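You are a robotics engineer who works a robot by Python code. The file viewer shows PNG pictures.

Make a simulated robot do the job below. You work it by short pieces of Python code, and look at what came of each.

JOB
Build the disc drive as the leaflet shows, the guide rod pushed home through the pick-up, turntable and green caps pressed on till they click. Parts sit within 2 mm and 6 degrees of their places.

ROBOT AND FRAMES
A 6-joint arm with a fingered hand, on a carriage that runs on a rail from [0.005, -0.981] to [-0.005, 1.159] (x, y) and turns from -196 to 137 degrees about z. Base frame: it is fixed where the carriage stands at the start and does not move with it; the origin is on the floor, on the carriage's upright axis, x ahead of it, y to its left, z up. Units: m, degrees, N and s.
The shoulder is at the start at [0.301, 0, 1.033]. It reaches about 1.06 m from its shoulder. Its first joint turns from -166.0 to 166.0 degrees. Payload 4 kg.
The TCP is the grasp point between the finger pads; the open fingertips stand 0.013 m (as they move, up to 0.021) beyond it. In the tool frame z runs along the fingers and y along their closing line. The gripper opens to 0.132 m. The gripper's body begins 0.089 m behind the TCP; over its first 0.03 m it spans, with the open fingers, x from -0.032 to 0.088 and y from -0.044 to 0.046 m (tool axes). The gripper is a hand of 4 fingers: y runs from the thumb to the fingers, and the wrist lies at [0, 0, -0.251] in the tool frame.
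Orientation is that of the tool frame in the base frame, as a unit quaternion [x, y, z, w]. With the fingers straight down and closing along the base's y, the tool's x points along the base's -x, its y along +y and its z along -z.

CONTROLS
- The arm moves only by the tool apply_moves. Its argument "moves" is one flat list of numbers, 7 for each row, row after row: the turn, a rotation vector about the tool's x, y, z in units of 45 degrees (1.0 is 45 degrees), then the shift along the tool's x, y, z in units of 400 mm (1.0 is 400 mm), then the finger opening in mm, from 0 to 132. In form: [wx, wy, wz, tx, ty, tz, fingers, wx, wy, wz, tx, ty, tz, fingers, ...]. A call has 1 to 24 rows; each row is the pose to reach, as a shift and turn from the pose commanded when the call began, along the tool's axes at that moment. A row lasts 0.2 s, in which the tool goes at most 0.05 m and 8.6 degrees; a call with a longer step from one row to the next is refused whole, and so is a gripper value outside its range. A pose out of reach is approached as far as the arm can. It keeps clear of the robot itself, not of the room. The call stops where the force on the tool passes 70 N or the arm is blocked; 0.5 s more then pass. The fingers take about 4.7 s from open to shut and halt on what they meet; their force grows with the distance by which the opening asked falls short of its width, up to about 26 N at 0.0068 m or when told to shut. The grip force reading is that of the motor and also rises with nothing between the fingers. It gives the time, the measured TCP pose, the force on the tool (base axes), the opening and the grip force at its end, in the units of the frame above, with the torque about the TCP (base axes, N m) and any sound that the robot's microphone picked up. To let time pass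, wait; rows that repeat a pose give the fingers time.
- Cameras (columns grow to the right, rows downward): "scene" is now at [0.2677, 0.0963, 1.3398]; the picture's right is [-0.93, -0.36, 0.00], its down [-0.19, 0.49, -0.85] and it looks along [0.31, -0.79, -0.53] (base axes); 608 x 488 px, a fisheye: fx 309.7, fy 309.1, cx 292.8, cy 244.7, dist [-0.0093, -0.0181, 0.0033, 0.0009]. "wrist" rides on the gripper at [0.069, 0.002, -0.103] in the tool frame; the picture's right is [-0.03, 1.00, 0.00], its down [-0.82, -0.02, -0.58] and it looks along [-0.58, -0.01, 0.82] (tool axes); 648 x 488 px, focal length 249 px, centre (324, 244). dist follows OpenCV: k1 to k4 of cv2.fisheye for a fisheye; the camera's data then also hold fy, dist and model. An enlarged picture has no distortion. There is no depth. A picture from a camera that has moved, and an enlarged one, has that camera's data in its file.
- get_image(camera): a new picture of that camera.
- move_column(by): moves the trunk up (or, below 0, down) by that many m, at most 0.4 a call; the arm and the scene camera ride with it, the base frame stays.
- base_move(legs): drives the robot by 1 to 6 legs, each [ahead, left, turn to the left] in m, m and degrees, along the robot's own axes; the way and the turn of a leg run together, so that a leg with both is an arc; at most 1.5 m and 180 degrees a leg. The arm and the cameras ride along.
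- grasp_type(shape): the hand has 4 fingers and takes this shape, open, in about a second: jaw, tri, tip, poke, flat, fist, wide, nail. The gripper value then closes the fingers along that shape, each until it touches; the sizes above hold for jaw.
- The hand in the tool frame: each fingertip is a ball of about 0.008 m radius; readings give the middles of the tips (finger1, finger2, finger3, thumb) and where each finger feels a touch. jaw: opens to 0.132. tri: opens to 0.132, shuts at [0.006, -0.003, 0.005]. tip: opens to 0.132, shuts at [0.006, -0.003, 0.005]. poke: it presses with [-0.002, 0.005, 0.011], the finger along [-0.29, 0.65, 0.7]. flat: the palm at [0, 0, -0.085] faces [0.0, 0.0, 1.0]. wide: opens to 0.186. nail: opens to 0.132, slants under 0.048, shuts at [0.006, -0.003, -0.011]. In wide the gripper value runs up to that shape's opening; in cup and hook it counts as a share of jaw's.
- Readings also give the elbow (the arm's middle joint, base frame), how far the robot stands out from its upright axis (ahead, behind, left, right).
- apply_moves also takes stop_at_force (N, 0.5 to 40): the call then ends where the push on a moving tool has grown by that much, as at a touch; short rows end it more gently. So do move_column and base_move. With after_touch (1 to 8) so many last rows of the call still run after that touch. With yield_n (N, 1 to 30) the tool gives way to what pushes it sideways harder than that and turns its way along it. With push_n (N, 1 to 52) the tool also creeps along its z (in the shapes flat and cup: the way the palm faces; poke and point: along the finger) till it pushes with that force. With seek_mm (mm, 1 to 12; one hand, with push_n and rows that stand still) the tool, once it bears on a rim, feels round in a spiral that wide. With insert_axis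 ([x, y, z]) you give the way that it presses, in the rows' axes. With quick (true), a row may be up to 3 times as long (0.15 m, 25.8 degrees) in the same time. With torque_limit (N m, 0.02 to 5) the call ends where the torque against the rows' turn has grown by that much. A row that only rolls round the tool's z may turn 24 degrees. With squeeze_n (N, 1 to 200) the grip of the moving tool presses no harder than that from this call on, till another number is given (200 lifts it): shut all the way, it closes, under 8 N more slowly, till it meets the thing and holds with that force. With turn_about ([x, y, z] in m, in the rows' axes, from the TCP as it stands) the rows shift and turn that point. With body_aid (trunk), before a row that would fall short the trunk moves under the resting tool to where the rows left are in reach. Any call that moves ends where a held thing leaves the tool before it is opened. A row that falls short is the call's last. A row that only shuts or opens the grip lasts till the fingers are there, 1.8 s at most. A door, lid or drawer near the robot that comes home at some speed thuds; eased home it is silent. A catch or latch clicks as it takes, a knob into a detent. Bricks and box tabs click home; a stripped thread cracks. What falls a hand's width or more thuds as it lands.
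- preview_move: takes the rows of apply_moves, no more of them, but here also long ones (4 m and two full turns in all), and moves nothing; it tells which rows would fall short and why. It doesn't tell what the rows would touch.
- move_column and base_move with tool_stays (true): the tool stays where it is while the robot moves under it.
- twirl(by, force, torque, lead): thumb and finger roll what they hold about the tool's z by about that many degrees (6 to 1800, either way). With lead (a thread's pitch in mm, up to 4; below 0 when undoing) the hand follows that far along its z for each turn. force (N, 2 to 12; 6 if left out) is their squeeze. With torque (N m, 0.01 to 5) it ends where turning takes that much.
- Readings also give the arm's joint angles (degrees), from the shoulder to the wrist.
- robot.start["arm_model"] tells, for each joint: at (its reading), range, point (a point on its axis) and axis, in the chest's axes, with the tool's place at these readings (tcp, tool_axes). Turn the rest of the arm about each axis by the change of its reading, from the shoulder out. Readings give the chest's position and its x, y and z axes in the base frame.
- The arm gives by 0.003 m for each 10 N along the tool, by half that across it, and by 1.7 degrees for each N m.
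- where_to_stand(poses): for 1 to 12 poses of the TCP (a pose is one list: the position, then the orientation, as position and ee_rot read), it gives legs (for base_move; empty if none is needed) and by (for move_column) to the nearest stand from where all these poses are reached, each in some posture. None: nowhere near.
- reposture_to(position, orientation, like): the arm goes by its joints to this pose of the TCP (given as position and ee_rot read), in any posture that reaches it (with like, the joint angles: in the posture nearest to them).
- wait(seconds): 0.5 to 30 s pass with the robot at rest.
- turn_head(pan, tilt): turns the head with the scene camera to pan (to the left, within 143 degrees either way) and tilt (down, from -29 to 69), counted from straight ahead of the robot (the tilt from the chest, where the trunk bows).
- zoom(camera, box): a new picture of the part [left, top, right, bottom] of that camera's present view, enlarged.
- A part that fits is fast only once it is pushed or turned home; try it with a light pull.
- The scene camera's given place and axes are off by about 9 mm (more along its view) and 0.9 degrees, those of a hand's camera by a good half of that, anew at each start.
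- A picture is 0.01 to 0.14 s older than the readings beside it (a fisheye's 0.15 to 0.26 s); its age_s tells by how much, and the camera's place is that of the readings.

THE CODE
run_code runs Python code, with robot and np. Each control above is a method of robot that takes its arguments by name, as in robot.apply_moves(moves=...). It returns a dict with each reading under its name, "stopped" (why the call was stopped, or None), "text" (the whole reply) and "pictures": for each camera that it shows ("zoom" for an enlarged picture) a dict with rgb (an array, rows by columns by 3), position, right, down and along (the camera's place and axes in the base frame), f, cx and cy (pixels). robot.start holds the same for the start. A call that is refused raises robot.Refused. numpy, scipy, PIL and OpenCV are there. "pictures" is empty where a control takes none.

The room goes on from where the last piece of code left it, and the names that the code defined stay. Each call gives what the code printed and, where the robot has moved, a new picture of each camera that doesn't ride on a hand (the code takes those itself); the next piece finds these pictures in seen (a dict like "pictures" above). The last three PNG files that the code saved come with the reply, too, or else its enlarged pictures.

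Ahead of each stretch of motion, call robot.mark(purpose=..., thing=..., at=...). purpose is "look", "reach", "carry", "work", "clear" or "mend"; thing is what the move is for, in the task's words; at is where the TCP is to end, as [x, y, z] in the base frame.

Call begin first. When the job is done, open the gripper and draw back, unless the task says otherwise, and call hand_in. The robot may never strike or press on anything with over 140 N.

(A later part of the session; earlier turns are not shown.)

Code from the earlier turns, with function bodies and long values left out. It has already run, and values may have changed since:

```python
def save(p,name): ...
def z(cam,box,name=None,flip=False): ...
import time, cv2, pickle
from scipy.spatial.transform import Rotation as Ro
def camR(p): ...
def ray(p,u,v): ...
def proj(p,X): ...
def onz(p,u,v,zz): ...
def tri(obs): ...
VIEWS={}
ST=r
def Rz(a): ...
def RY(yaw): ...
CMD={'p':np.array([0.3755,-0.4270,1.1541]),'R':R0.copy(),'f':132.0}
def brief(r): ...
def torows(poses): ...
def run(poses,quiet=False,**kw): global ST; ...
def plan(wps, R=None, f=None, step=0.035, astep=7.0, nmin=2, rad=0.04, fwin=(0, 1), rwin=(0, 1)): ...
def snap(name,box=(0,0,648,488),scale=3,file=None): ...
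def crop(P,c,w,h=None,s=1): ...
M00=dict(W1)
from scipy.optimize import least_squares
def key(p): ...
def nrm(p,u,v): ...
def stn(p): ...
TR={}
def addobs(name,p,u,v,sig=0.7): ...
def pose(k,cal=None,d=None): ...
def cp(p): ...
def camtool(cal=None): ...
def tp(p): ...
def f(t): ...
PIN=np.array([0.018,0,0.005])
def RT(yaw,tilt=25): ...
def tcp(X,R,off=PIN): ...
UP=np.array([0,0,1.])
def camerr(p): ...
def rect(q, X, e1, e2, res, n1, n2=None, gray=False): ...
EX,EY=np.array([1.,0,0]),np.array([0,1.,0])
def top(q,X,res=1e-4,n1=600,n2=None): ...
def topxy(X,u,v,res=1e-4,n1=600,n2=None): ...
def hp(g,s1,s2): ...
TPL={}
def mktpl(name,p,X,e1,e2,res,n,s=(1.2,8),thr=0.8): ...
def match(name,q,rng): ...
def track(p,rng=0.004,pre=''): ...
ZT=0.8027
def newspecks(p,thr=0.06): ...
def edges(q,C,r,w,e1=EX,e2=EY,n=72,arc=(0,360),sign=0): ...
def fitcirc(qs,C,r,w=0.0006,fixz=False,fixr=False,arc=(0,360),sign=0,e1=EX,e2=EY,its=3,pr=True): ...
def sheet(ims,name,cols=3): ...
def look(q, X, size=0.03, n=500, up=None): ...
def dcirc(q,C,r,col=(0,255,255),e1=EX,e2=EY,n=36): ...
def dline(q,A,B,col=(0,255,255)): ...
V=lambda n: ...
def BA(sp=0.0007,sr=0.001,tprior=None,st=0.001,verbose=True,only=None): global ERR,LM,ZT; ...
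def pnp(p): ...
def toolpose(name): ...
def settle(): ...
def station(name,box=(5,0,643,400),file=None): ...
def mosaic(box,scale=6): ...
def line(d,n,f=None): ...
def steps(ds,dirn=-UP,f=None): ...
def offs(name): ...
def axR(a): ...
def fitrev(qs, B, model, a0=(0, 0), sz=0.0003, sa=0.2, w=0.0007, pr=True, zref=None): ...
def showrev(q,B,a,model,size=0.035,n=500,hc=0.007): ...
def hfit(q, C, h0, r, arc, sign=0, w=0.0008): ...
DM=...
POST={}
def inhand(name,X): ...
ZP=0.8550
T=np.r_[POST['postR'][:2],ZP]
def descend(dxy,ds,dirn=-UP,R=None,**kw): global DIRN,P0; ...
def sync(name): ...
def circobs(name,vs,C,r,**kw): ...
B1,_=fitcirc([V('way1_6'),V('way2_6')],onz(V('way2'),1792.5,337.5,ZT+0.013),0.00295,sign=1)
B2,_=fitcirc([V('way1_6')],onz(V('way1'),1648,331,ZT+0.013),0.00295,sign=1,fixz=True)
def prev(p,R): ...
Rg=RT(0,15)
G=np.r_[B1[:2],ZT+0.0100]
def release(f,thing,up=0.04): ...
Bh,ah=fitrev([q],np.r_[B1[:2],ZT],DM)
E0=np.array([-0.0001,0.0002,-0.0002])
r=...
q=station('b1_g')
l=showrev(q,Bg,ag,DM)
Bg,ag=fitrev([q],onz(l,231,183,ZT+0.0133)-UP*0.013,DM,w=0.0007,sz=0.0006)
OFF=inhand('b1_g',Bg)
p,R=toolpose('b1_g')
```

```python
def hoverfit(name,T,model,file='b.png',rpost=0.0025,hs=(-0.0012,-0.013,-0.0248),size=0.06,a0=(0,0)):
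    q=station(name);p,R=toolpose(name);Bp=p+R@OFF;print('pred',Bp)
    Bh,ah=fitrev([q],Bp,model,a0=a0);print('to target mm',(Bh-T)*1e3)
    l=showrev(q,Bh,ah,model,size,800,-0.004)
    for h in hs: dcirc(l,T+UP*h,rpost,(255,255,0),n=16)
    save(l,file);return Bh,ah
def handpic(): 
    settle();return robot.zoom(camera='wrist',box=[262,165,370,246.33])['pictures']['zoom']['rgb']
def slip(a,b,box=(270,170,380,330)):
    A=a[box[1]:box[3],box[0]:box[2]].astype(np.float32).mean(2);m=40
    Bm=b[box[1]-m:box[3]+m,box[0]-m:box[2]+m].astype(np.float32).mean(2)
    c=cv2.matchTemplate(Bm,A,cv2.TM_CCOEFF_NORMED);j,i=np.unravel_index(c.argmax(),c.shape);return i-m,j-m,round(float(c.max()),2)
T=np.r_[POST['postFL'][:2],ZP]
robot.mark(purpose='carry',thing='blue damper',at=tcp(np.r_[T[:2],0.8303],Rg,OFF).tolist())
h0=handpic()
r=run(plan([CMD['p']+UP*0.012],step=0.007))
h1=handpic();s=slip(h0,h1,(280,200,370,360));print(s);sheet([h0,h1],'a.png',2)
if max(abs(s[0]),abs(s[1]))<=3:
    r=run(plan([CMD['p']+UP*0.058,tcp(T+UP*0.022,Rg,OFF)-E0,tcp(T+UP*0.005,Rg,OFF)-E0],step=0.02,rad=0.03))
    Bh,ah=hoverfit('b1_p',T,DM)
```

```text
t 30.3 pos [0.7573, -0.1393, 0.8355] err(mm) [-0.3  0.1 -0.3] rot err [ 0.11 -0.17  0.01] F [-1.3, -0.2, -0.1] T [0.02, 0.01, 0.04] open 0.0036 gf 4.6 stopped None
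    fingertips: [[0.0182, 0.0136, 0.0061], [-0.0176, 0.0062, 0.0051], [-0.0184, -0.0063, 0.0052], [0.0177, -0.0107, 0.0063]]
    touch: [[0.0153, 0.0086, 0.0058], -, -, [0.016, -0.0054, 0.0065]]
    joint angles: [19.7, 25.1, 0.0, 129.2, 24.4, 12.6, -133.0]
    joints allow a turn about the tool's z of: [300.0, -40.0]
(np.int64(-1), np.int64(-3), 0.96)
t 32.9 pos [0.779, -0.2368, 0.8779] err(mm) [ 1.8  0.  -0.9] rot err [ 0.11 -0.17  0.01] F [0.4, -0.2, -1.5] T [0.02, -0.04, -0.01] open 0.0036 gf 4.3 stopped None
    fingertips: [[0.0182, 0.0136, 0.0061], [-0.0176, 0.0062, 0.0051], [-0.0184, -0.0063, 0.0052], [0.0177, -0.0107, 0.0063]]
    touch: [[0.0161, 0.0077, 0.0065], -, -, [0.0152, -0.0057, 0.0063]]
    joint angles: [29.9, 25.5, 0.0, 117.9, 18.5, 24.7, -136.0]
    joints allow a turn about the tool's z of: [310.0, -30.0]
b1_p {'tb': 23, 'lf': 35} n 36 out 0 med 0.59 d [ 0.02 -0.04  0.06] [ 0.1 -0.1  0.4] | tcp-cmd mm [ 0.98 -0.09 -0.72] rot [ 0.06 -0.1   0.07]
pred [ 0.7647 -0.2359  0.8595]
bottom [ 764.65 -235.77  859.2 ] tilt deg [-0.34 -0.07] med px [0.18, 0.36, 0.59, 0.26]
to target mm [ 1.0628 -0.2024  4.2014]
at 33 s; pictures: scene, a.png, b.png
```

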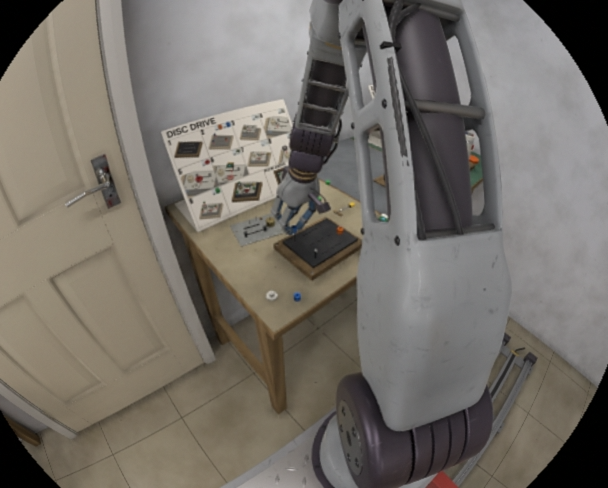

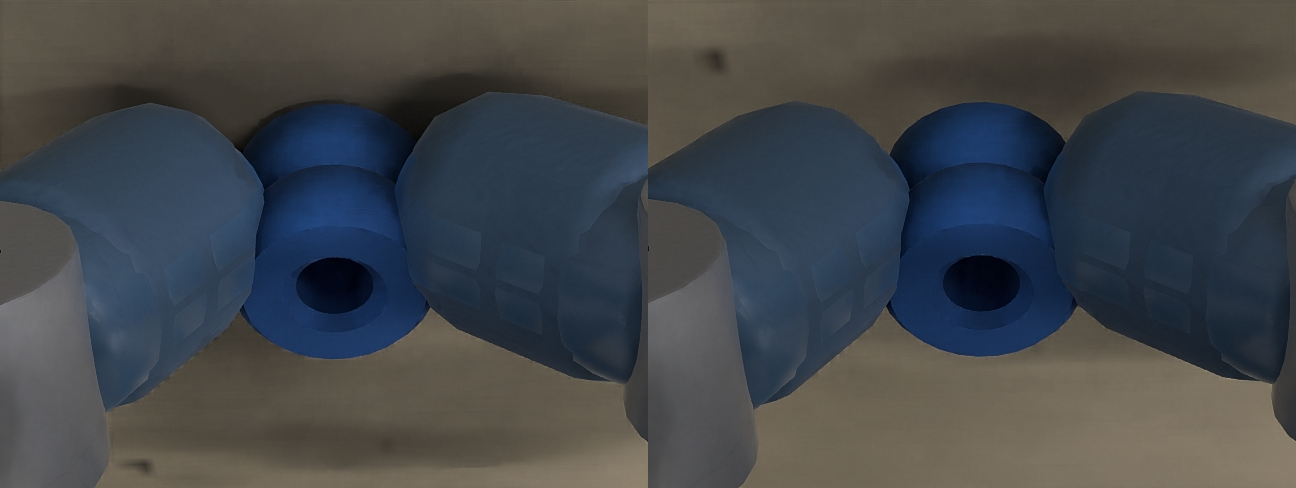

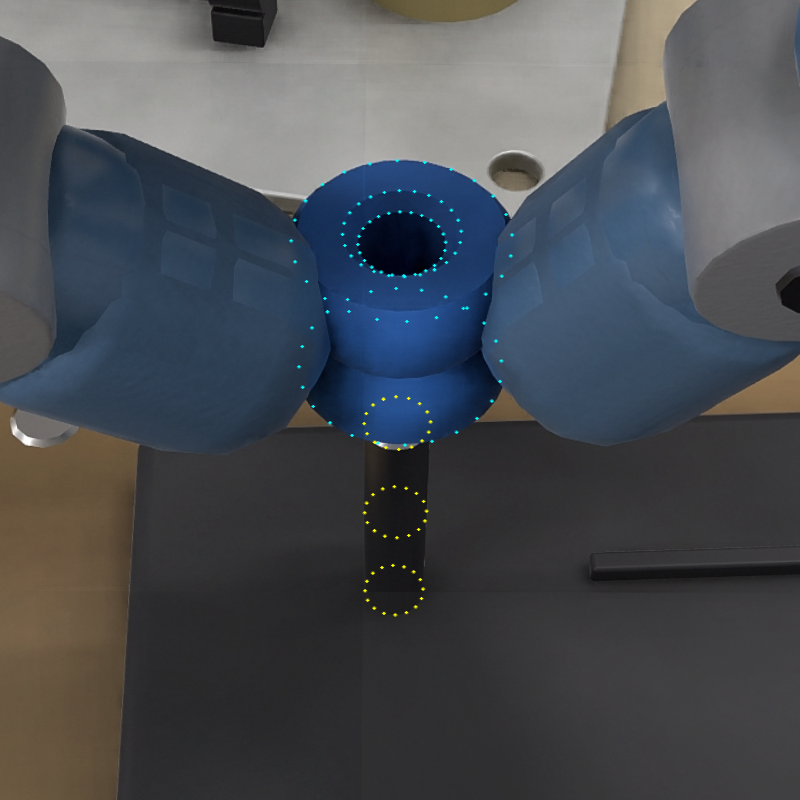

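```python
r=descend([-0.6,0.15],[1,1.7,1.8,1.7,2,3,3.5,3.5,3.3,2.5,2,1.5,1,1,1,1],stop_at_force=3)
q=station('b1_s');sync('b1_s')
p,R=toolpose('b1_s');Bp=p+R@OFF;print(Bp)
Bh,ah=fitrev([q],Bp,DM);print((Bh-T)*1e3)
l=showrev(q,Bh,ah,DM,0.05,700,0.008);save(l,'b.png')
```

```text
t 36.8 pos [0.7778, -0.2364, 0.8497] err(mm) [0. 0. 0.] rot err [ 0.11 -0.17  0.01] F [0.0, 0.2, 0.2] T [-0.01, 0.03, -0.03] open 0.0035 gf 6.3 stopped stopped in row 16: the force on the tool changed by as much as was asked; the commanded pose now lies on the row's line, as far along as the tool got
    fingertips: [[0.0182, 0.0136, 0.0061], [-0.0181, 0.0068, 0.0038], [-0.0175, -0.0058, 0.004], [0.0177, -0.0107, 0.0063]]
    touch: [[0.0169, 0.0079, 0.0062], -, -, [0.017, -0.0069, 0.0072]]
    joint angles: [30.0, 28.5, 0.0, 118.9, 21.6, 20.9, -139.5]
    joints allow a turn about the tool's z of: [310.0, -30.0]
    stopped in row 16: the force on the tool changed by as much as was asked; the commanded pose now lies on the row's line, as far along as the tool got
b1_s {'tb': 9, 'lf': 36} n 31 out 0 med 0.62 d [-0.09 -0.03 -0.05] [-1.2  0.5  1.6] | tcp-cmd mm [ 0.07  0.19 -0.82] rot [ 0.04 -0.07  0.07]
[ 0.7632 -0.2354  0.8304]
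bottom [ 763.37 -235.31  830.36] tilt deg [ 0.01 -1.22] med px [0.84, 0.4, 0.39, 0.62]
[ -0.2229   0.2583 -24.6379]
at 37 s; pictures: scene, b.png
```

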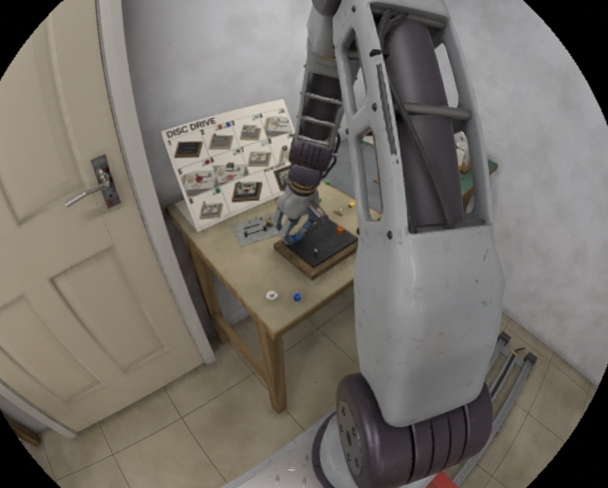

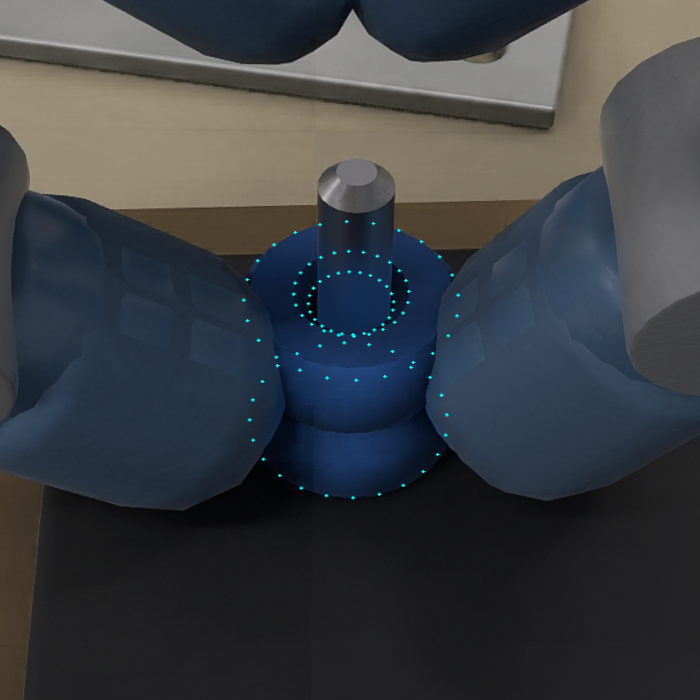

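```python
AM=robot.start['arm_model'];CH=np.array(robot.start['chest position'])
def fk(qd):
    Rm=np.eye(3);t=np.zeros(3)
    for i in range(7):
        a=np.array(AM['axis'][i],float)
        if not a.any(): continue
        Ri=Ro.from_rotvec(a/np.linalg.norm(a)*np.radians(qd[i]-AM['at'][i])).as_matrix();pt=np.array(AM['point'][i])
        t=t+Rm@(pt-Ri@pt);Rm=Rm@Ri
    return np.array(ST['chest position'])+t+Rm@np.array(AM['tcp']),Rm@np.array(AM['tool_axes']).T
def ik(p,R,q0=None):
    q0=np.array(ST['joint angles'] if q0 is None else q0,float)
    def f(x):
        a,b=fk(x);return np.r_[(a-p)*1e3,Ro.from_matrix(b@R.T).as_rotvec()*250,(x-q0)*1e-4]
    o=least_squares(f,q0);return o.x.round(1),round(float(np.abs(o.fun[:6]).max()),2)
def ikpath(poses):
    q0=None;Q=[]
    for p,R,f in poses: q0,e=ik(p,R,q0);Q.append(np.r_[q0,e])
    return np.array(Q)
print(fk(ST['joint angles'])[0],ST['position'],ST['chest position'])
def onx(q,u,v,x):
    o,d=ray(q,u,v);return o+d*(x-o[0])/d[0]
t=tp(VIEWS['or_h']);print('open28',onx(t,1230,595,0.029),onx(t,1450,738,0.030),onx(t,680,626,0.029),onx(t,1190,812,-0.007),onx(t,712,824,-0.007))
t=tp(VIEWS['or_g']);print('grip',onx(t,918/.4,475/.4,0.029),onx(t,1090/.4,583/.4,0.030),onx(t,858/.4,646/.4,-0.007),onx(t,975/.4,776/.4,-0.006))
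t=tp(VIEWS['way2']);print('open35',onx(t,1254,595,0.029),onx(t,1474,743,0.030))
Xw=onz(V('way1'),1704,456,ZT+0.014);print(Xw)
Xw,rw=fitcirc([V('way1_6')],Xw,0.002,fixz=True,sign=1)
Xw2=tri([(V('way1'),1704,456),(V('b1_g'),1100/.4,2/.4)]);print(Xw2,Xw2[0][2]-ZT)
Xr,rr=fitcirc([V('start'),V('way1_6')],tri([(cp(M00),505.5,141.5),(V('way1'),905,346)])[0],0.002,sign=1);print(Xr[2]-ZT)
sheet([look(V('way1_6'),Xw-UP*0.005,0.045)['rgb'],look(V('b1_g'),Xw-UP*0.005,0.045)['rgb'],look(V('b1_p'),Xw-UP*0.005,0.045)['rgb'],look(V('start'),Xr-UP*0.005,0.045)['rgb'],look(V('way1_6'),Xr-UP*0.005,0.045)['rgb'],look(V('way2_6'),[0.682,-0.501,0.815],0.06)['rgb']],'a.png')
```

```text
[ 0.7767 -0.2357  0.8491] [0.7778, -0.2364, 0.8497] [0.3011, 0.0007, 1.0334]
open28 [ 0.029   0.0359 -0.0162] [ 0.03    0.0459 -0.0472] [ 0.029  -0.0299 -0.0198] [-0.007   0.0363 -0.0151] [-0.007 -0.036 -0.015]
grip [ 0.029   0.028  -0.0152] [ 0.03    0.0404 -0.0456] [-0.007   0.0211 -0.0135] [-0.006   0.0344 -0.0439]
open35 [ 0.029   0.0388 -0.0164] [ 0.03    0.0475 -0.048 ]
[ 0.674  -0.0997  0.8184]
circle [ 0.674  -0.0997  0.8184] r mm 1.83 med px 0.07
(array([ 0.6743, -0.0991,  0.8177]), [np.float64(8.435973001154778e-05), np.float64(8.435973001174234e-05)]) 0.013346297825945097
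circle [ 0.6292 -0.3774  0.8224] r mm 1.83 med px 0.01
0.018090296321755628
at 37 s; pictures: a.png
```

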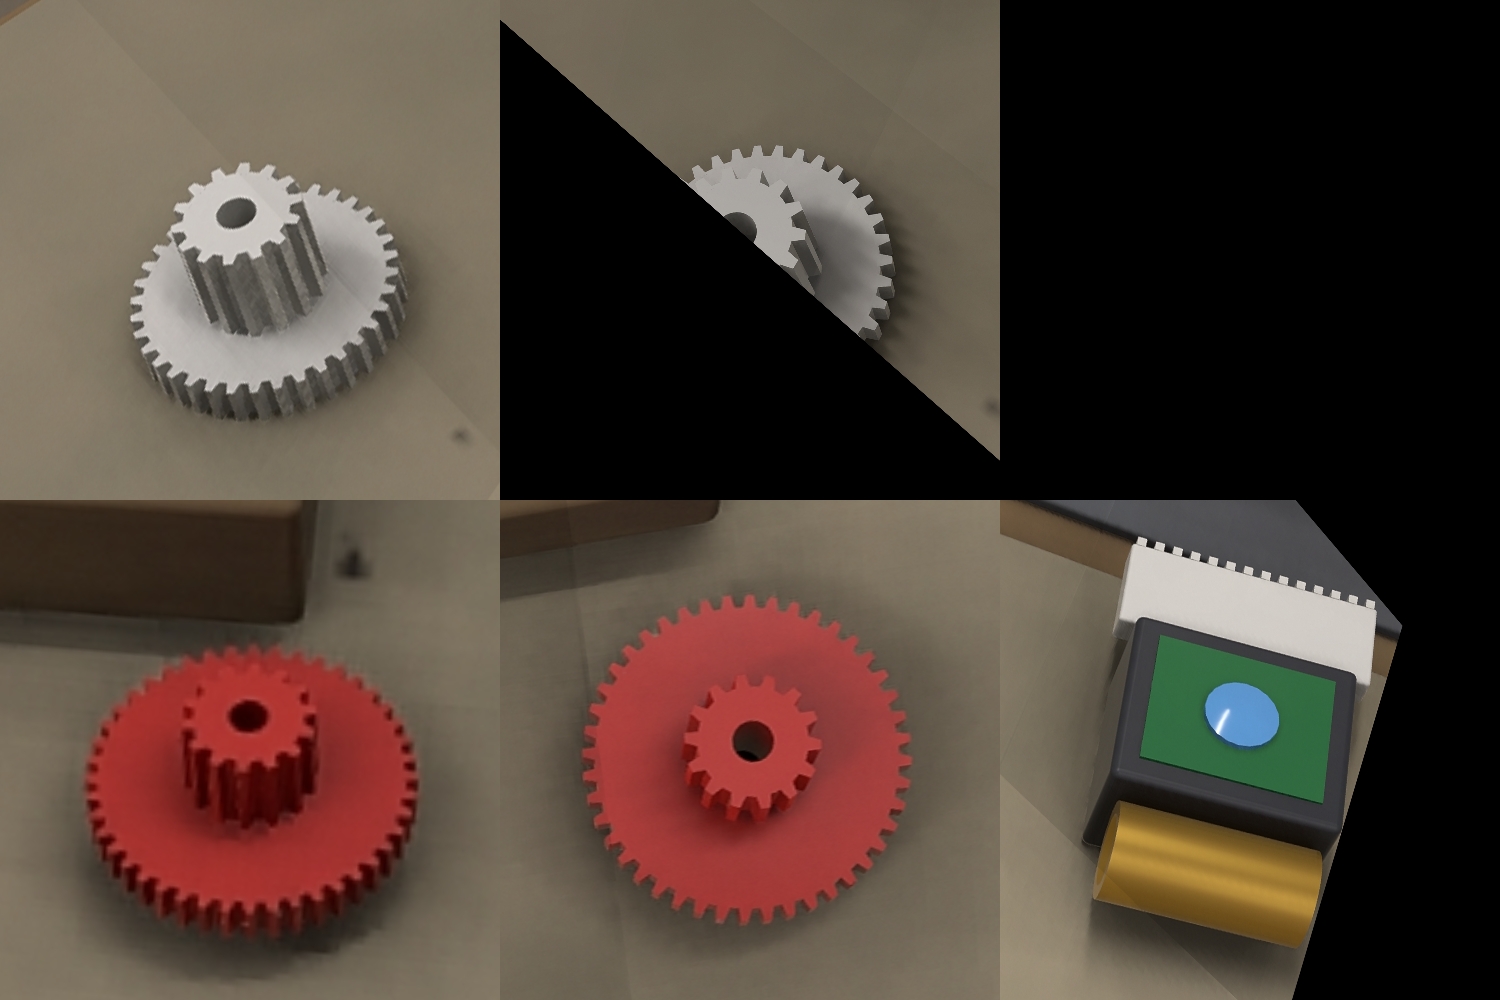

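```python
Rg=RT(-15,5);FW=Rz(-15)@EX;G=np.r_[B2[:2],ZT+0.0098]+FW*0.001
E0=np.array([-0.0002,0.0001,-0.0004])
CMDf=CMD['f'];CMD['f']=26
pl=plan([CMD['p']+UP*0.045,tcp(np.r_[G[:2],0.885],Rg),tcp(G+UP*0.018,Rg)-E0],R=Rg,step=0.026,rad=0.025,rwin=(0.12,0.85));CMD['f']=CMDf
print(ikpath(pl+[(tcp(G,Rg),Rg,0)]))
release(26,'blue damper')
robot.mark(purpose='reach',thing='blue damper',at=tcp(G,Rg).tolist())
r=run(pl)
q=station('b2_h',file='a.png')
Bh,ah=fitrev([q],np.r_[B2[:2],ZT],DM)
```

```text
[[  30.1   28.1    0.   118.8   20.8   21.4 -138.7    0. ]
 [  30.1   26.9   -0.   118.5   19.6   22.8 -137.3    0. ]
 [  29.9   24.8   -0.   118.2   17.1   25.2 -134.2    0. ]
 [  29.1   22.    -0.   120.3   13.7   26.5 -128.2    0. ]
 [  28.1   20.1   -0.   123.5   11.4   26.1 -123.2    0. ]
 [  27.1   18.1    0.   126.6    9.1   25.8 -118.1    0. ]
 [  26.    16.2    0.   129.6    6.8   25.8 -113.1    0. ]
 [  24.8   14.4    0.   132.5    4.8   25.8 -108.     0. ]
 [  23.6   12.8   -0.   135.3    3.    25.8 -103.1    0. ]
 [  22.7   14.3    0.   137.3    1.7   23.5  -99.2    0. ]
 [  22.7   16.8   -0.   138.     1.9   20.2  -99.5    0. ]
 [  22.7   18.5    0.   138.4    2.1   18.3  -99.7    0. ]
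 [  22.7   19.    -0.   138.4    2.2   17.6  -99.8    0. ]
 [  22.7   21.7   -0.   138.9    2.7   14.5 -100.3    0. ]]
t 41.3 pos [0.6535, -0.1431, 0.8395] err(mm) [ 1.8 -0.4  0.4] rot err [-0.03  0.04  0.05] F [0.8, -0.4, -0.7] T [0.0, 0.01, 0.02] open 0.0271 gf 0.0 stopped None
    fingertips: [[0.0177, 0.0211, 0.0055], [-0.0177, 0.0199, 0.005], [-0.0181, -0.0204, 0.0047], [0.0179, -0.0211, 0.0053]]
    joint angles: [22.5, 18.8, 0.0, 138.4, 2.3, 17.9, -99.8]
    joints allow a turn about the tool's z of: [270.0, -70.0]
b2_h {'tb': 12, 'lf': 23} n 29 out 0 med 0.78 d [0.03 0.03 0.03] [ 0.4 -1.3 -0.6] | tcp-cmd mm [0.07 0.15 1.21] rot [0.01 0.03 0.09]
bottom [ 633.38 -137.71  804.71] tilt deg [0.35 0.45] med px [0.15, 0.18, 0.33, 1.12]
at 41 s; pictures: scene, a.png
```

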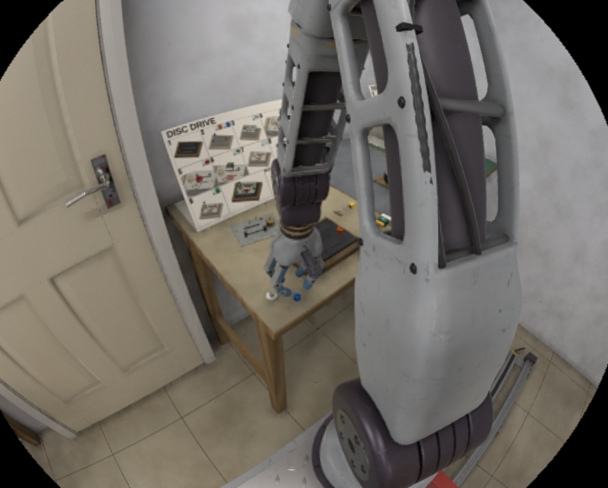

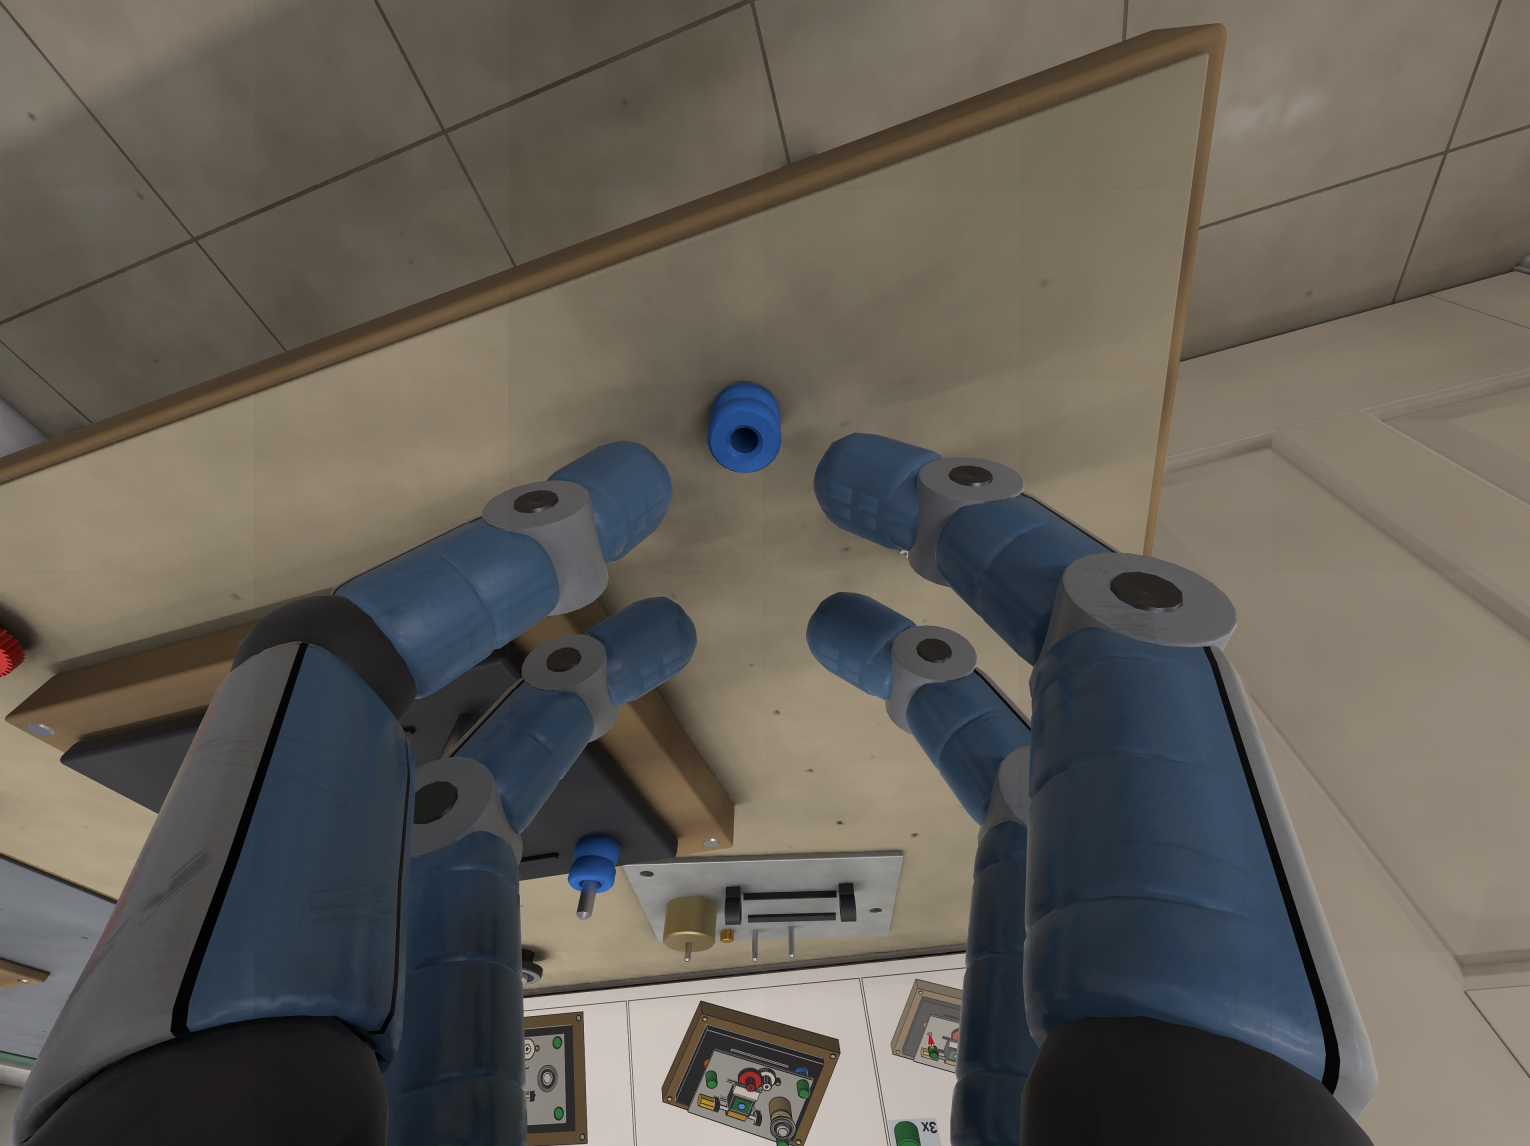

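```python
def findhole(q,X,r,rng=0.004):
    res=1e-4;n=int(2*(rng+1.8*r)/res)|1;g=rect(q,X,EX,EY,res,n,gray=True);m=int(3.4*r/res)|1
    yy,xx=np.mgrid[:m,:m]-(m-1)/2;t=(np.hypot(xx,yy)*res>r).astype(np.float32)
    c=cv2.matchTemplate(g,t,cv2.TM_CCOEFF_NORMED);j,i=np.unravel_index(c.argmax(),c.shape)
    return np.array(X)+EX*res*(i-(n-m)/2)+EY*res*(j-(n-m)/2)
G=np.r_[Bh[:2],ZT+0.0096]+FW*0.0008
pl=plan([tcp(G,Rg)],f=23,step=0.007)
r=run(pl+[(pl[-1][0],Rg,0)],squeeze_n=10)
q=station('b2_g');Bg,ag=fitrev([q],findhole(q,Bh+UP*0.0132,0.00295)-UP*0.013,DM,sz=0.0005)
OFF=inhand('b2_g',Bg);print(OFF)
save(showrev(q,Bg,ag,DM),'a.png')
assert abs(r['fingertips'][0][1]-0.0125)<0.0025 and np.abs(ag).max()<0.05
T=np.r_[POST['postNL'][:2],ZP]
robot.mark(purpose='carry',thing='blue damper',at=tcp(np.r_[T[:2],0.8303],Rg,OFF).tolist())
r=run(plan([CMD['p']+UP*0.07,tcp(T+UP*0.022,Rg,OFF)-E0,tcp(T+UP*0.004,Rg,OFF)-E0],step=0.02,rad=0.03))
Bh,ah=hoverfit('b2_p',T,DM)
```

```text
t 43.8 pos [0.6501, -0.1428, 0.8211] err(mm) [-1.  -0.4  0.6] rot err [-0.03  0.04  0.05] F [0.0, 0.1, 0.8] T [0.05, 0.0, -0.03] open 0.006 gf 9.8 stopped None
    fingertips: [[0.0175, 0.0113, 0.0058], [-0.0171, 0.0048, 0.0039], [-0.0181, -0.006, 0.0042], [0.0184, -0.0135, 0.0044]]
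    touch: [[0.0184, 0.0075, 0.0055], -, -, [0.0184, -0.0081, 0.0053]]
    joint angles: [22.7, 21.6, 0.0, 139.1, 2.9, 14.5, -100.6]
    joints allow a turn about the tool's z of: [270.0, -70.0]
b2_g {'tb': 17, 'lf': 12} n 18 out 0 med 0.94 d [-0.02  0.01  0.03] [-0.9 -0.7  0.3] | tcp-cmd mm [-1.45 -0.69  0.55] rot [0.02 0.04 0.13]
bottom [ 632.88 -139.31  804.88] tilt deg [-0.17  0.64] med px [0.16, 0.19, 0.33, 0.93]
[ 0.0185 -0.0006  0.0146]
t 46.8 pos [0.7057, -0.2391, 0.8751] err(mm) [ 3.2  0.6 -0.5] rot err [-0.03  0.04  0.05] F [-0.3, 0.5, 0.1] T [0.0, -0.02, 0.02] open 0.0059 gf 10.0 stopped None
    fingertips: [[0.0175, 0.0113, 0.0058], [-0.0171, 0.0048, 0.0039], [-0.0181, -0.006, 0.0042], [0.0184, -0.0135, 0.0044]]
    touch: [[0.0181, 0.0055, 0.0056], -, -, [0.0182, -0.0083, 0.0049]]
    joint angles: [31.5, 22.5, 0.0, 122.4, 2.9, 30.5, -109.1]
    joints allow a turn about the tool's z of: [280.0, -60.0]
b2_p {'tb': 14, 'lf': 37} n 49 out 0 med 0.41 d [ 0.05 -0.04 -0.07] [ 0.  -0.9  0. ] | tcp-cmd mm [ 1.18 -0.62 -0.46] rot [0.03 0.01 0.11]
pred [ 0.687  -0.2365  0.8589]
bottom [ 686.92 -236.66  858.83] tilt deg [0.2  0.56] med px [0.02, 0.28, 0.33, 0.82]
to target mm [ 1.295  -0.887   3.8347]
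at 47 s; pictures: scene, a.png, b.png
```

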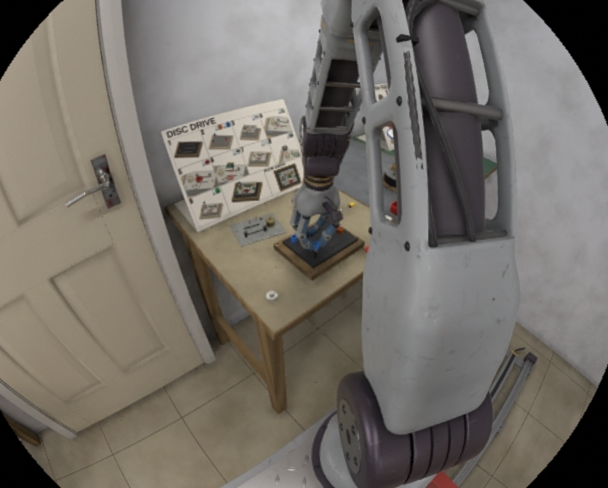

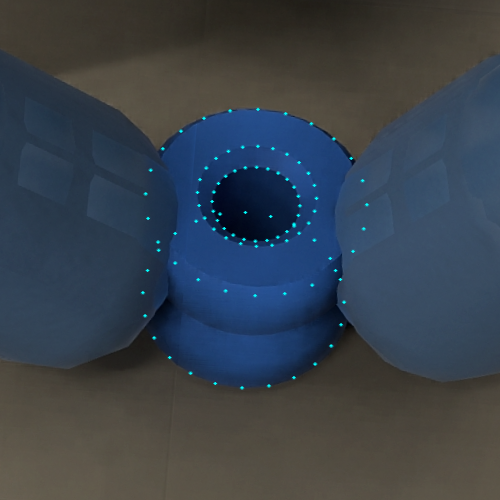

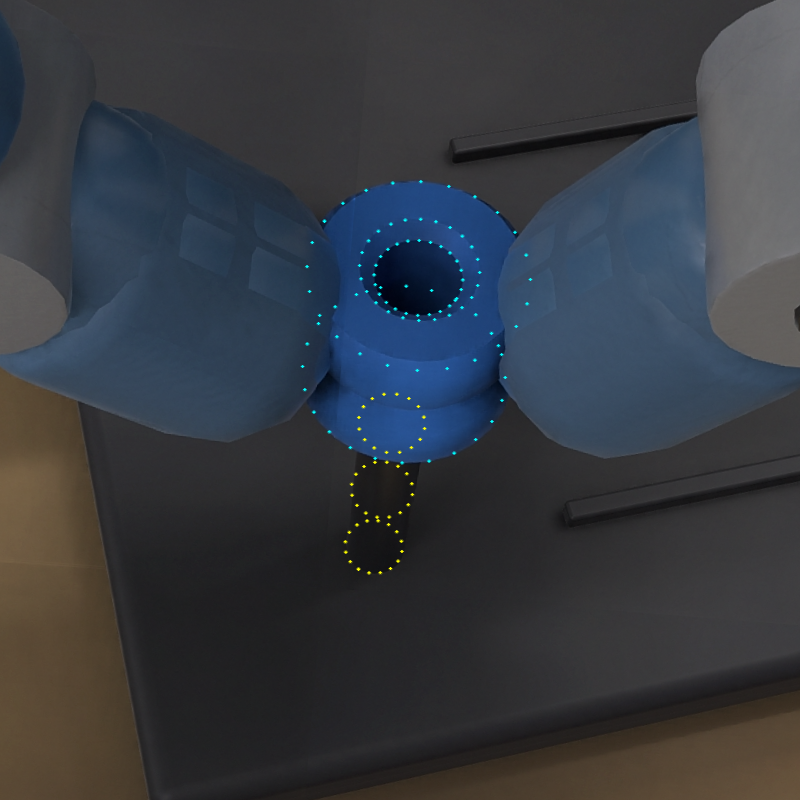

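```python
r=descend([-1.0,0.5],[1.2,1.2,1.0])
Bh,ah=hoverfit('b2_p2',T,DM)
```

```text
t 47.7 pos [0.7021, -0.239, 0.8718] err(mm) [ 0.6  0.2 -0.4] rot err [-0.03  0.04  0.05] F [-0.5, -0.8, 0.3] T [-0.02, 0.0, -0.03] open 0.0059 gf 10.1 stopped None
    fingertips: [[0.0175, 0.0113, 0.0058], [-0.0171, 0.0048, 0.0039], [-0.0181, -0.006, 0.0042], [0.0184, -0.0135, 0.0044]]
    touch: [[0.0179, 0.0056, 0.0058], -, -, [0.0177, -0.008, 0.0052]]
    joint angles: [31.6, 22.6, 0.0, 122.9, 3.0, 29.8, -109.2]
    joints allow a turn about the tool's z of: [280.0, -60.0]
b2_p2 {'tb': 13, 'lf': 37} n 48 out 0 med 0.38 d [ 0.03  0.02 -0.05] [-0.  -0.8 -0.6] | tcp-cmd mm [ 0.12 -0.33 -0.6 ] rot [0.03 0.04 0.11]
pred [ 0.6849 -0.2357  0.8554]
bottom [ 684.85 -235.85  855.34] tilt deg [0.27 0.53] med px [0.17, 0.19, 0.33, 0.81]
to target mm [-0.7727 -0.0822  0.3372]
at 48 s; pictures: scene, b.png
```

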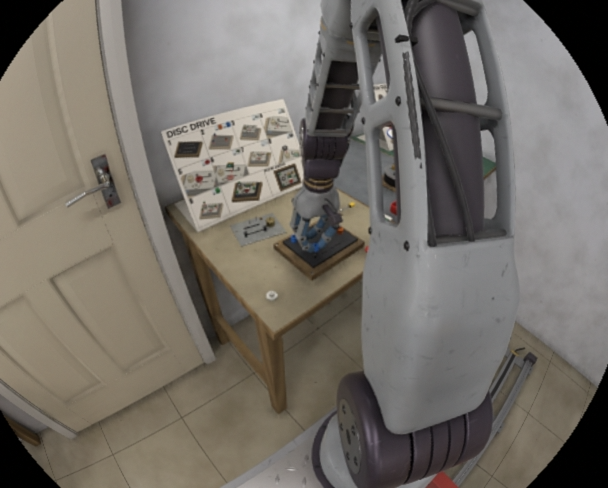

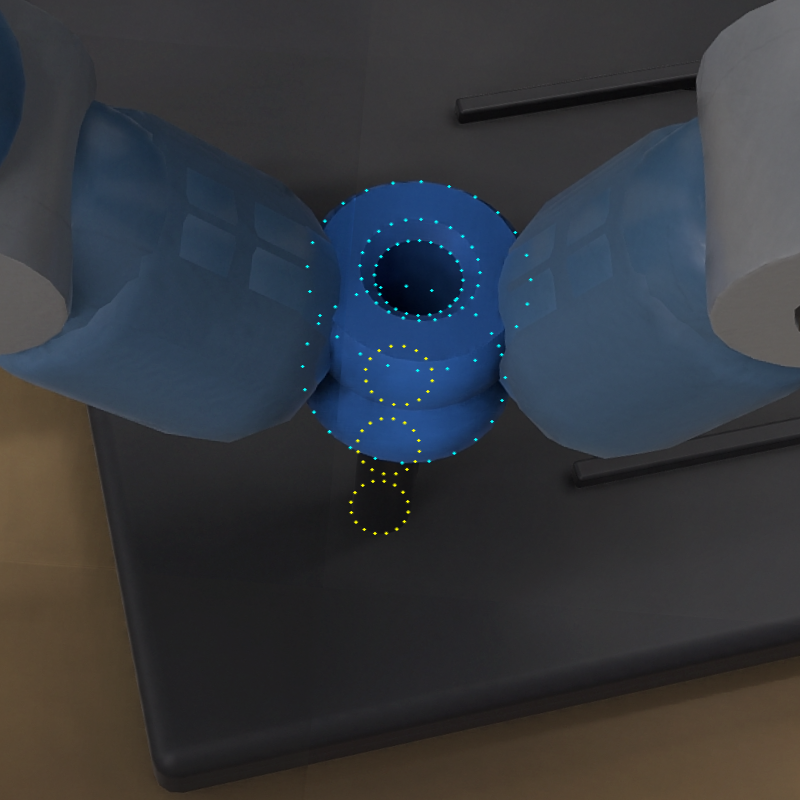

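```python
r=descend([0.8,-0.2],[0.6,1.2,1.7,2.5,3.5,3.5,3.5,3,2,1.5,1,1,1,1,1],stop_at_force=3.5)
q=station('b2_s',file='a.png');sync('b2_s')
p,R=toolpose('b2_s');Bp=p+R@OFF;print(Bp)
Bh,ah=fitrev([q],Bp,DM);print((Bh-T)*1e3)
l=showrev(q,Bh,ah,DM,0.05,700,0.008);dcirc(l,POST['postNL'],0.0025,(255,255,0));save(l,'b.png')
```

```text
t 51.2 pos [0.7025, -0.2393, 0.8467] err(mm) [0. 0. 0.] rot err [-0.02  0.15  0.05] F [0.4, -0.5, 1.2] T [-0.01, 0.0, 0.04] open 0.0057 gf 9.9 stopped stopped in row 15: the force on the tool changed by as much as was asked; the commanded pose now lies on the row's line, as far along as the tool got
    fingertips: [[0.0175, 0.0113, 0.0058], [-0.0171, 0.0048, 0.0039], [-0.0181, -0.006, 0.0042], [0.0184, -0.0135, 0.0044]]
    touch: [[0.0179, 0.0068, 0.0056], -, -, [0.0173, -0.0076, 0.0051]]
    joint angles: [31.6, 25.5, 0.0, 123.5, 3.3, 26.3, -109.6]
    joints allow a turn about the tool's z of: [280.0, -60.0]
    stopped in row 15: the force on the tool changed by as much as was asked; the commanded pose now lies on the row's line, as far along as the tool got
b2_s {'tb': 22, 'lf': 31} n 42 out 0 med 0.36 d [0.05 0.04 0.02] [-1.4  0.6  0.2] | tcp-cmd mm [-0.62 -0.3  -0.52] rot [0.04 0.06 0.11]
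[ 0.685  -0.2359  0.8304]
bottom [ 685.03 -235.88  830.66] tilt deg [ 0.01 -0.29] med px [1.52, 0.44, 0.29, 1.33]
[ -0.5962  -0.113  -24.3378]
at 51 s; pictures: scene, a.png, b.png
```

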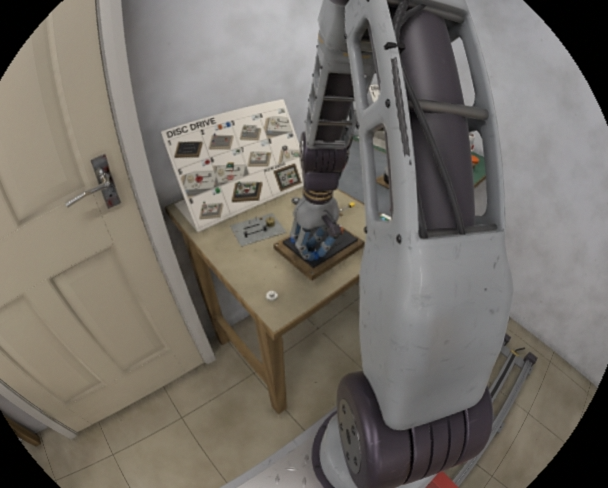

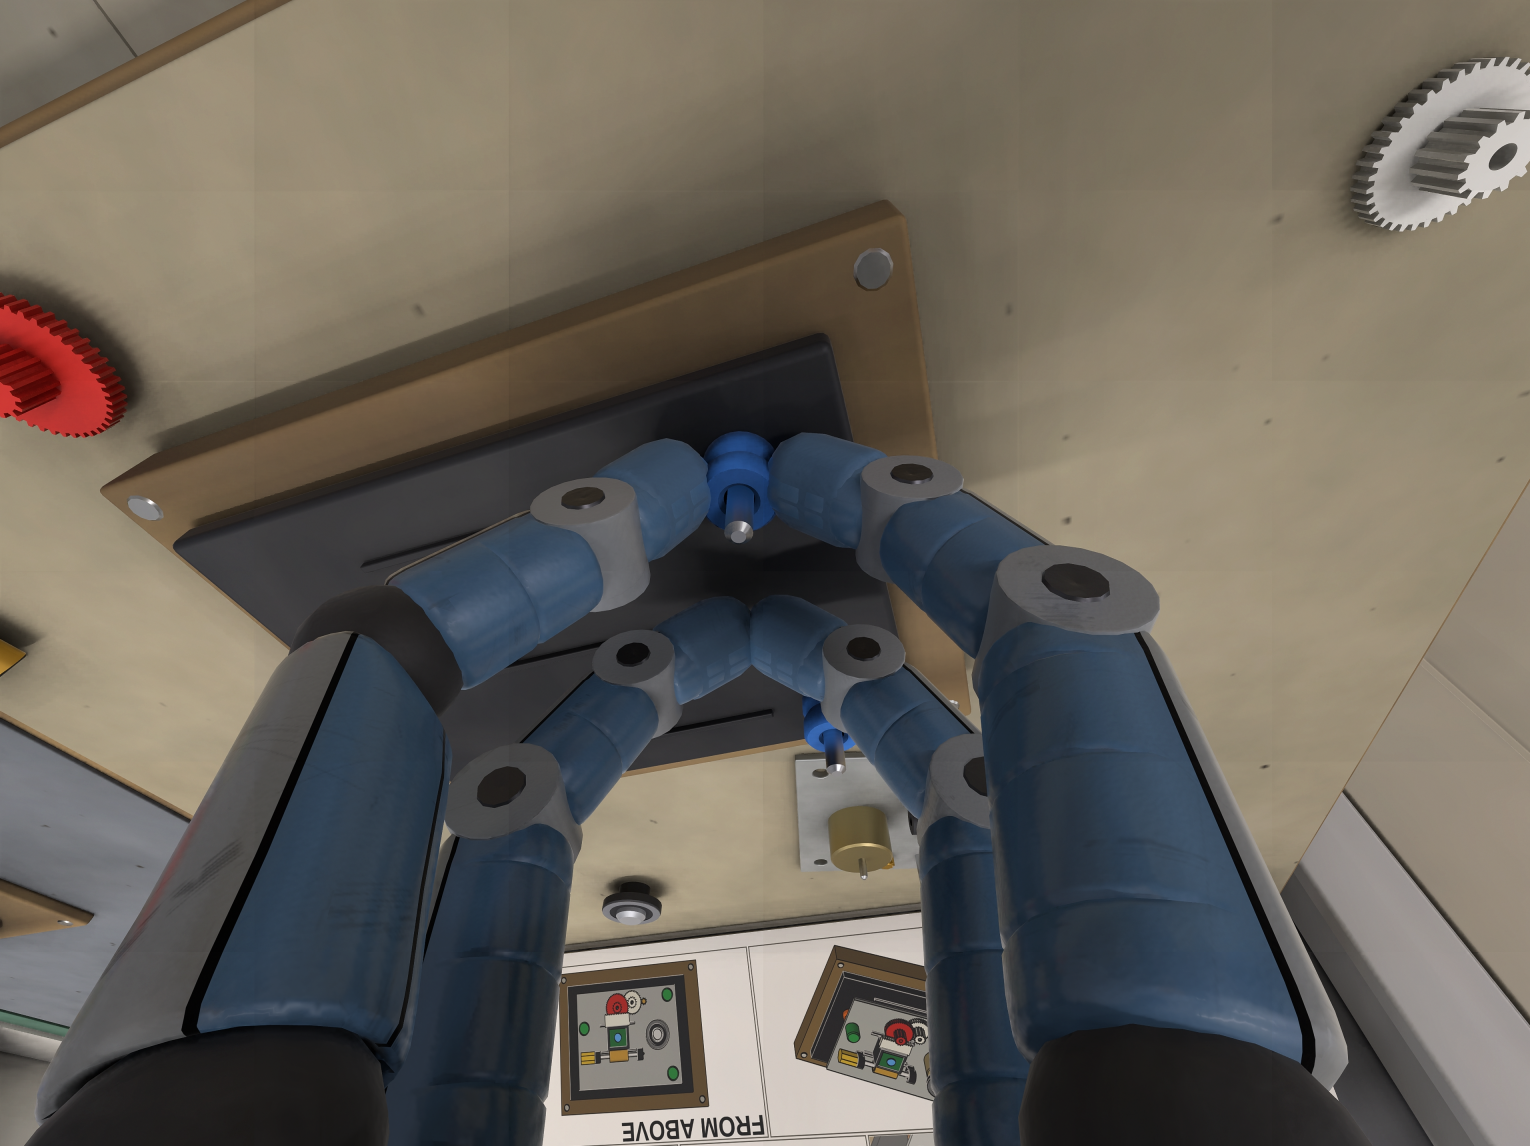

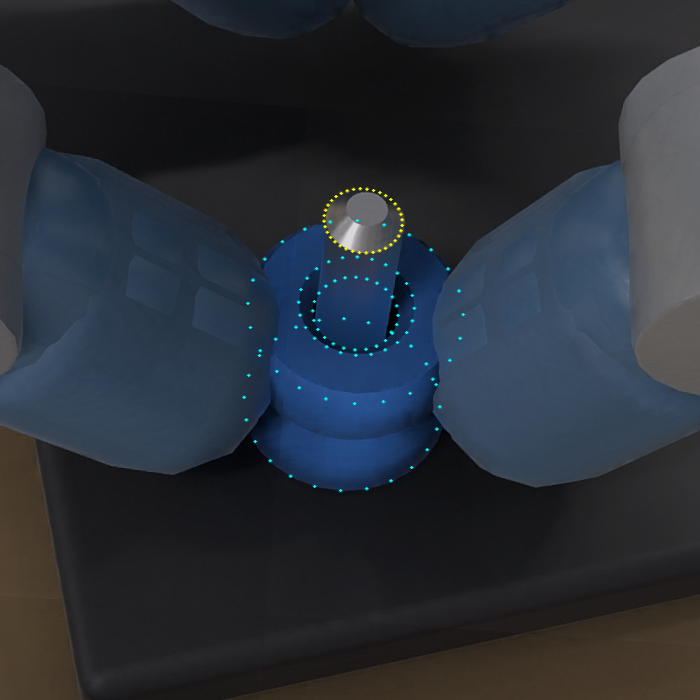

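```python
circobs('postNL',['b2_s'],POST['postNL'],0.0025,w=0.0005);circobs('postFL',['b1_s'],POST['postFL'],0.0025,w=0.0005)
t0=time.time();BA(st=0.0004,verbose=False)
bad=[n for n in ERR if ERR[n]>6 and n in TPL];print(len(bad),bad)
for n in bad: TR.pop(n);TPL.pop(n)
BA(st=0.0004);print(time.time()-t0)
for n in POST: POST[n]=LM[n];print(n,LM[n],ERR[n])
Cp=[0.88,-0.215,0.806]
HO={}
for n,(u,v),vs in(('R',(213,267),('start','or_h6','or_g0','b1_h')),('FL',(857,767),('start','or_h6','or_g0','b1_p')),('NL',(978,257),('start','way1_6','b2_s'))):
    X=topxy(Cp,u,v,1.5e-4,1200,1000)+[-0.0012,0,0.0008]
    X=findhole(V(vs[1]),X,0.003)
    HO[n],rh=fitcirc([V(v) for v in vs],X,0.0032,w=0.0008,sign=1)
Mt,rm=fitcirc([V(v) for v in('start','or_h6','b2_s')],tri([(cp(M00),778,569),(V('or_h'),1443,531)])[0],0.012,w=0.0008)
ims=[]
for n,v in(('R','or_h6'),('FL','or_h6'),('NL','way1_6')):
    l=look(V(v),HO[n],0.02);dcirc(l,HO[n],rh);ims.append(l['rgb'])
for v in('start','or_h6','b2_s'):
    l=look(V(v),Mt,0.04);dcirc(l,Mt,rm);ims.append(l['rgb'])
sheet(ims,'a.png')
L1=look(V('or_h6'),[0.885,-0.207,0.812],0.1,1100);save(L1,'b.png')
L2=look(V('b2_h'),[0.885,-0.207,0.812],0.1,1100);save(L2,'c.png')
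```

```text
cost 643.5 nobs 915 med 0.39 r deg [-0.4214 -0.2601  0.5558] +- [0.0363 0.0457 0.0452] t(tool) mm [-0.0212  4.481   4.4616] +- [0.3871 0.3863 0.3794] ZT 0.80379
14 ['tb34', 'tb40', 'tb42', 'tb43', 'tb49', 'tb52', 'tb53', 'tb54', 'tb55', 'tb59', 'tb61', 'tb16', 'tb22', 'tb27']
cost 241.2 nobs 881 med 0.38 r deg [-0.4713 -0.3361  0.3982] +- [0.0307 0.0453 0.045 ] t(tool) mm [-0.0712  4.452   4.5029] +- [0.3871 0.3863 0.3789] ZT 0.80411
  st 0 112 [-0.038  0.009  0.027] [-0.42  0.5  -0.35]
  st 2 77 [-0.008  0.03   0.11 ] [ 0.9   0.91 -0.4 ]
  st 3 46 [-0.033 -0.024 -0.047] [ 0.78 -1.16  0.84]
  st 4 65 [-0.014 -0.023  0.03 ] [-0.15 -0.05 -0.  ]
  st 5 36 [ 0.081 -0.056 -0.022] [0.54 0.12 0.03]
  st 6 33 [0.039 0.086 0.061] [ 0.    0.35 -0.71]
  st 7 27 [ 0.025  0.09  -0.035] [ 0.18  0.3  -1.  ]
  st 8 70 [-0.014 -0.048  0.036] [-0.37 -0.3   1.2 ]
  st 9 50 [-0.001 -0.049 -0.052] [-0.12  0.03  0.2 ]
  st 10 32 [-0.027  0.02  -0.091] [ 0.26  0.61 -0.37]
  st 11 26 [ 0.015  0.01  -0.006] [-0.01 -0.57 -0.12]
  st 12 53 [ 0.022 -0.041  0.068] [0.23 0.01 0.31]
  st 13 46 [-0.084 -0.03  -0.028] [-1.03  0.61  1.53]
  st 14 35 [0.018 0.014 0.032] [ 0.63 -0.95 -0.72]
  st 15 24 [-0.031 -0.017  0.018] [-0.63 -0.31  0.08]
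  st 16 51 [ 0.039 -0.045 -0.071] [ 0.24 -0.55 -0.03]
  st 17 50 [ 0.017  0.012 -0.053] [ 0.2  -0.49 -0.65]
  st 18 48 [0.039 0.039 0.02 ] [-1.21  0.96  0.16]
1.3037359714508057
postR [ 0.7132 -0.3467  0.8537] 0.43211888691249467
postNL [ 0.6859 -0.2357  0.8536] 0.8972769837719917
postFL [ 0.7639 -0.2355  0.8536] 0.9937104271861136
circle [ 0.9138 -0.1578  0.8068] r mm 3.25 med px 0.30
circle [ 0.8386 -0.2539  0.8068] r mm 3.39 med px 0.33
circle [ 0.9143 -0.2721  0.807 ] r mm 3.29 med px 0.06
circle [ 0.8822 -0.2453  0.8198] r mm 11.90 med px 0.47
at 51 s; pictures: a.png, b.png, c.png
```

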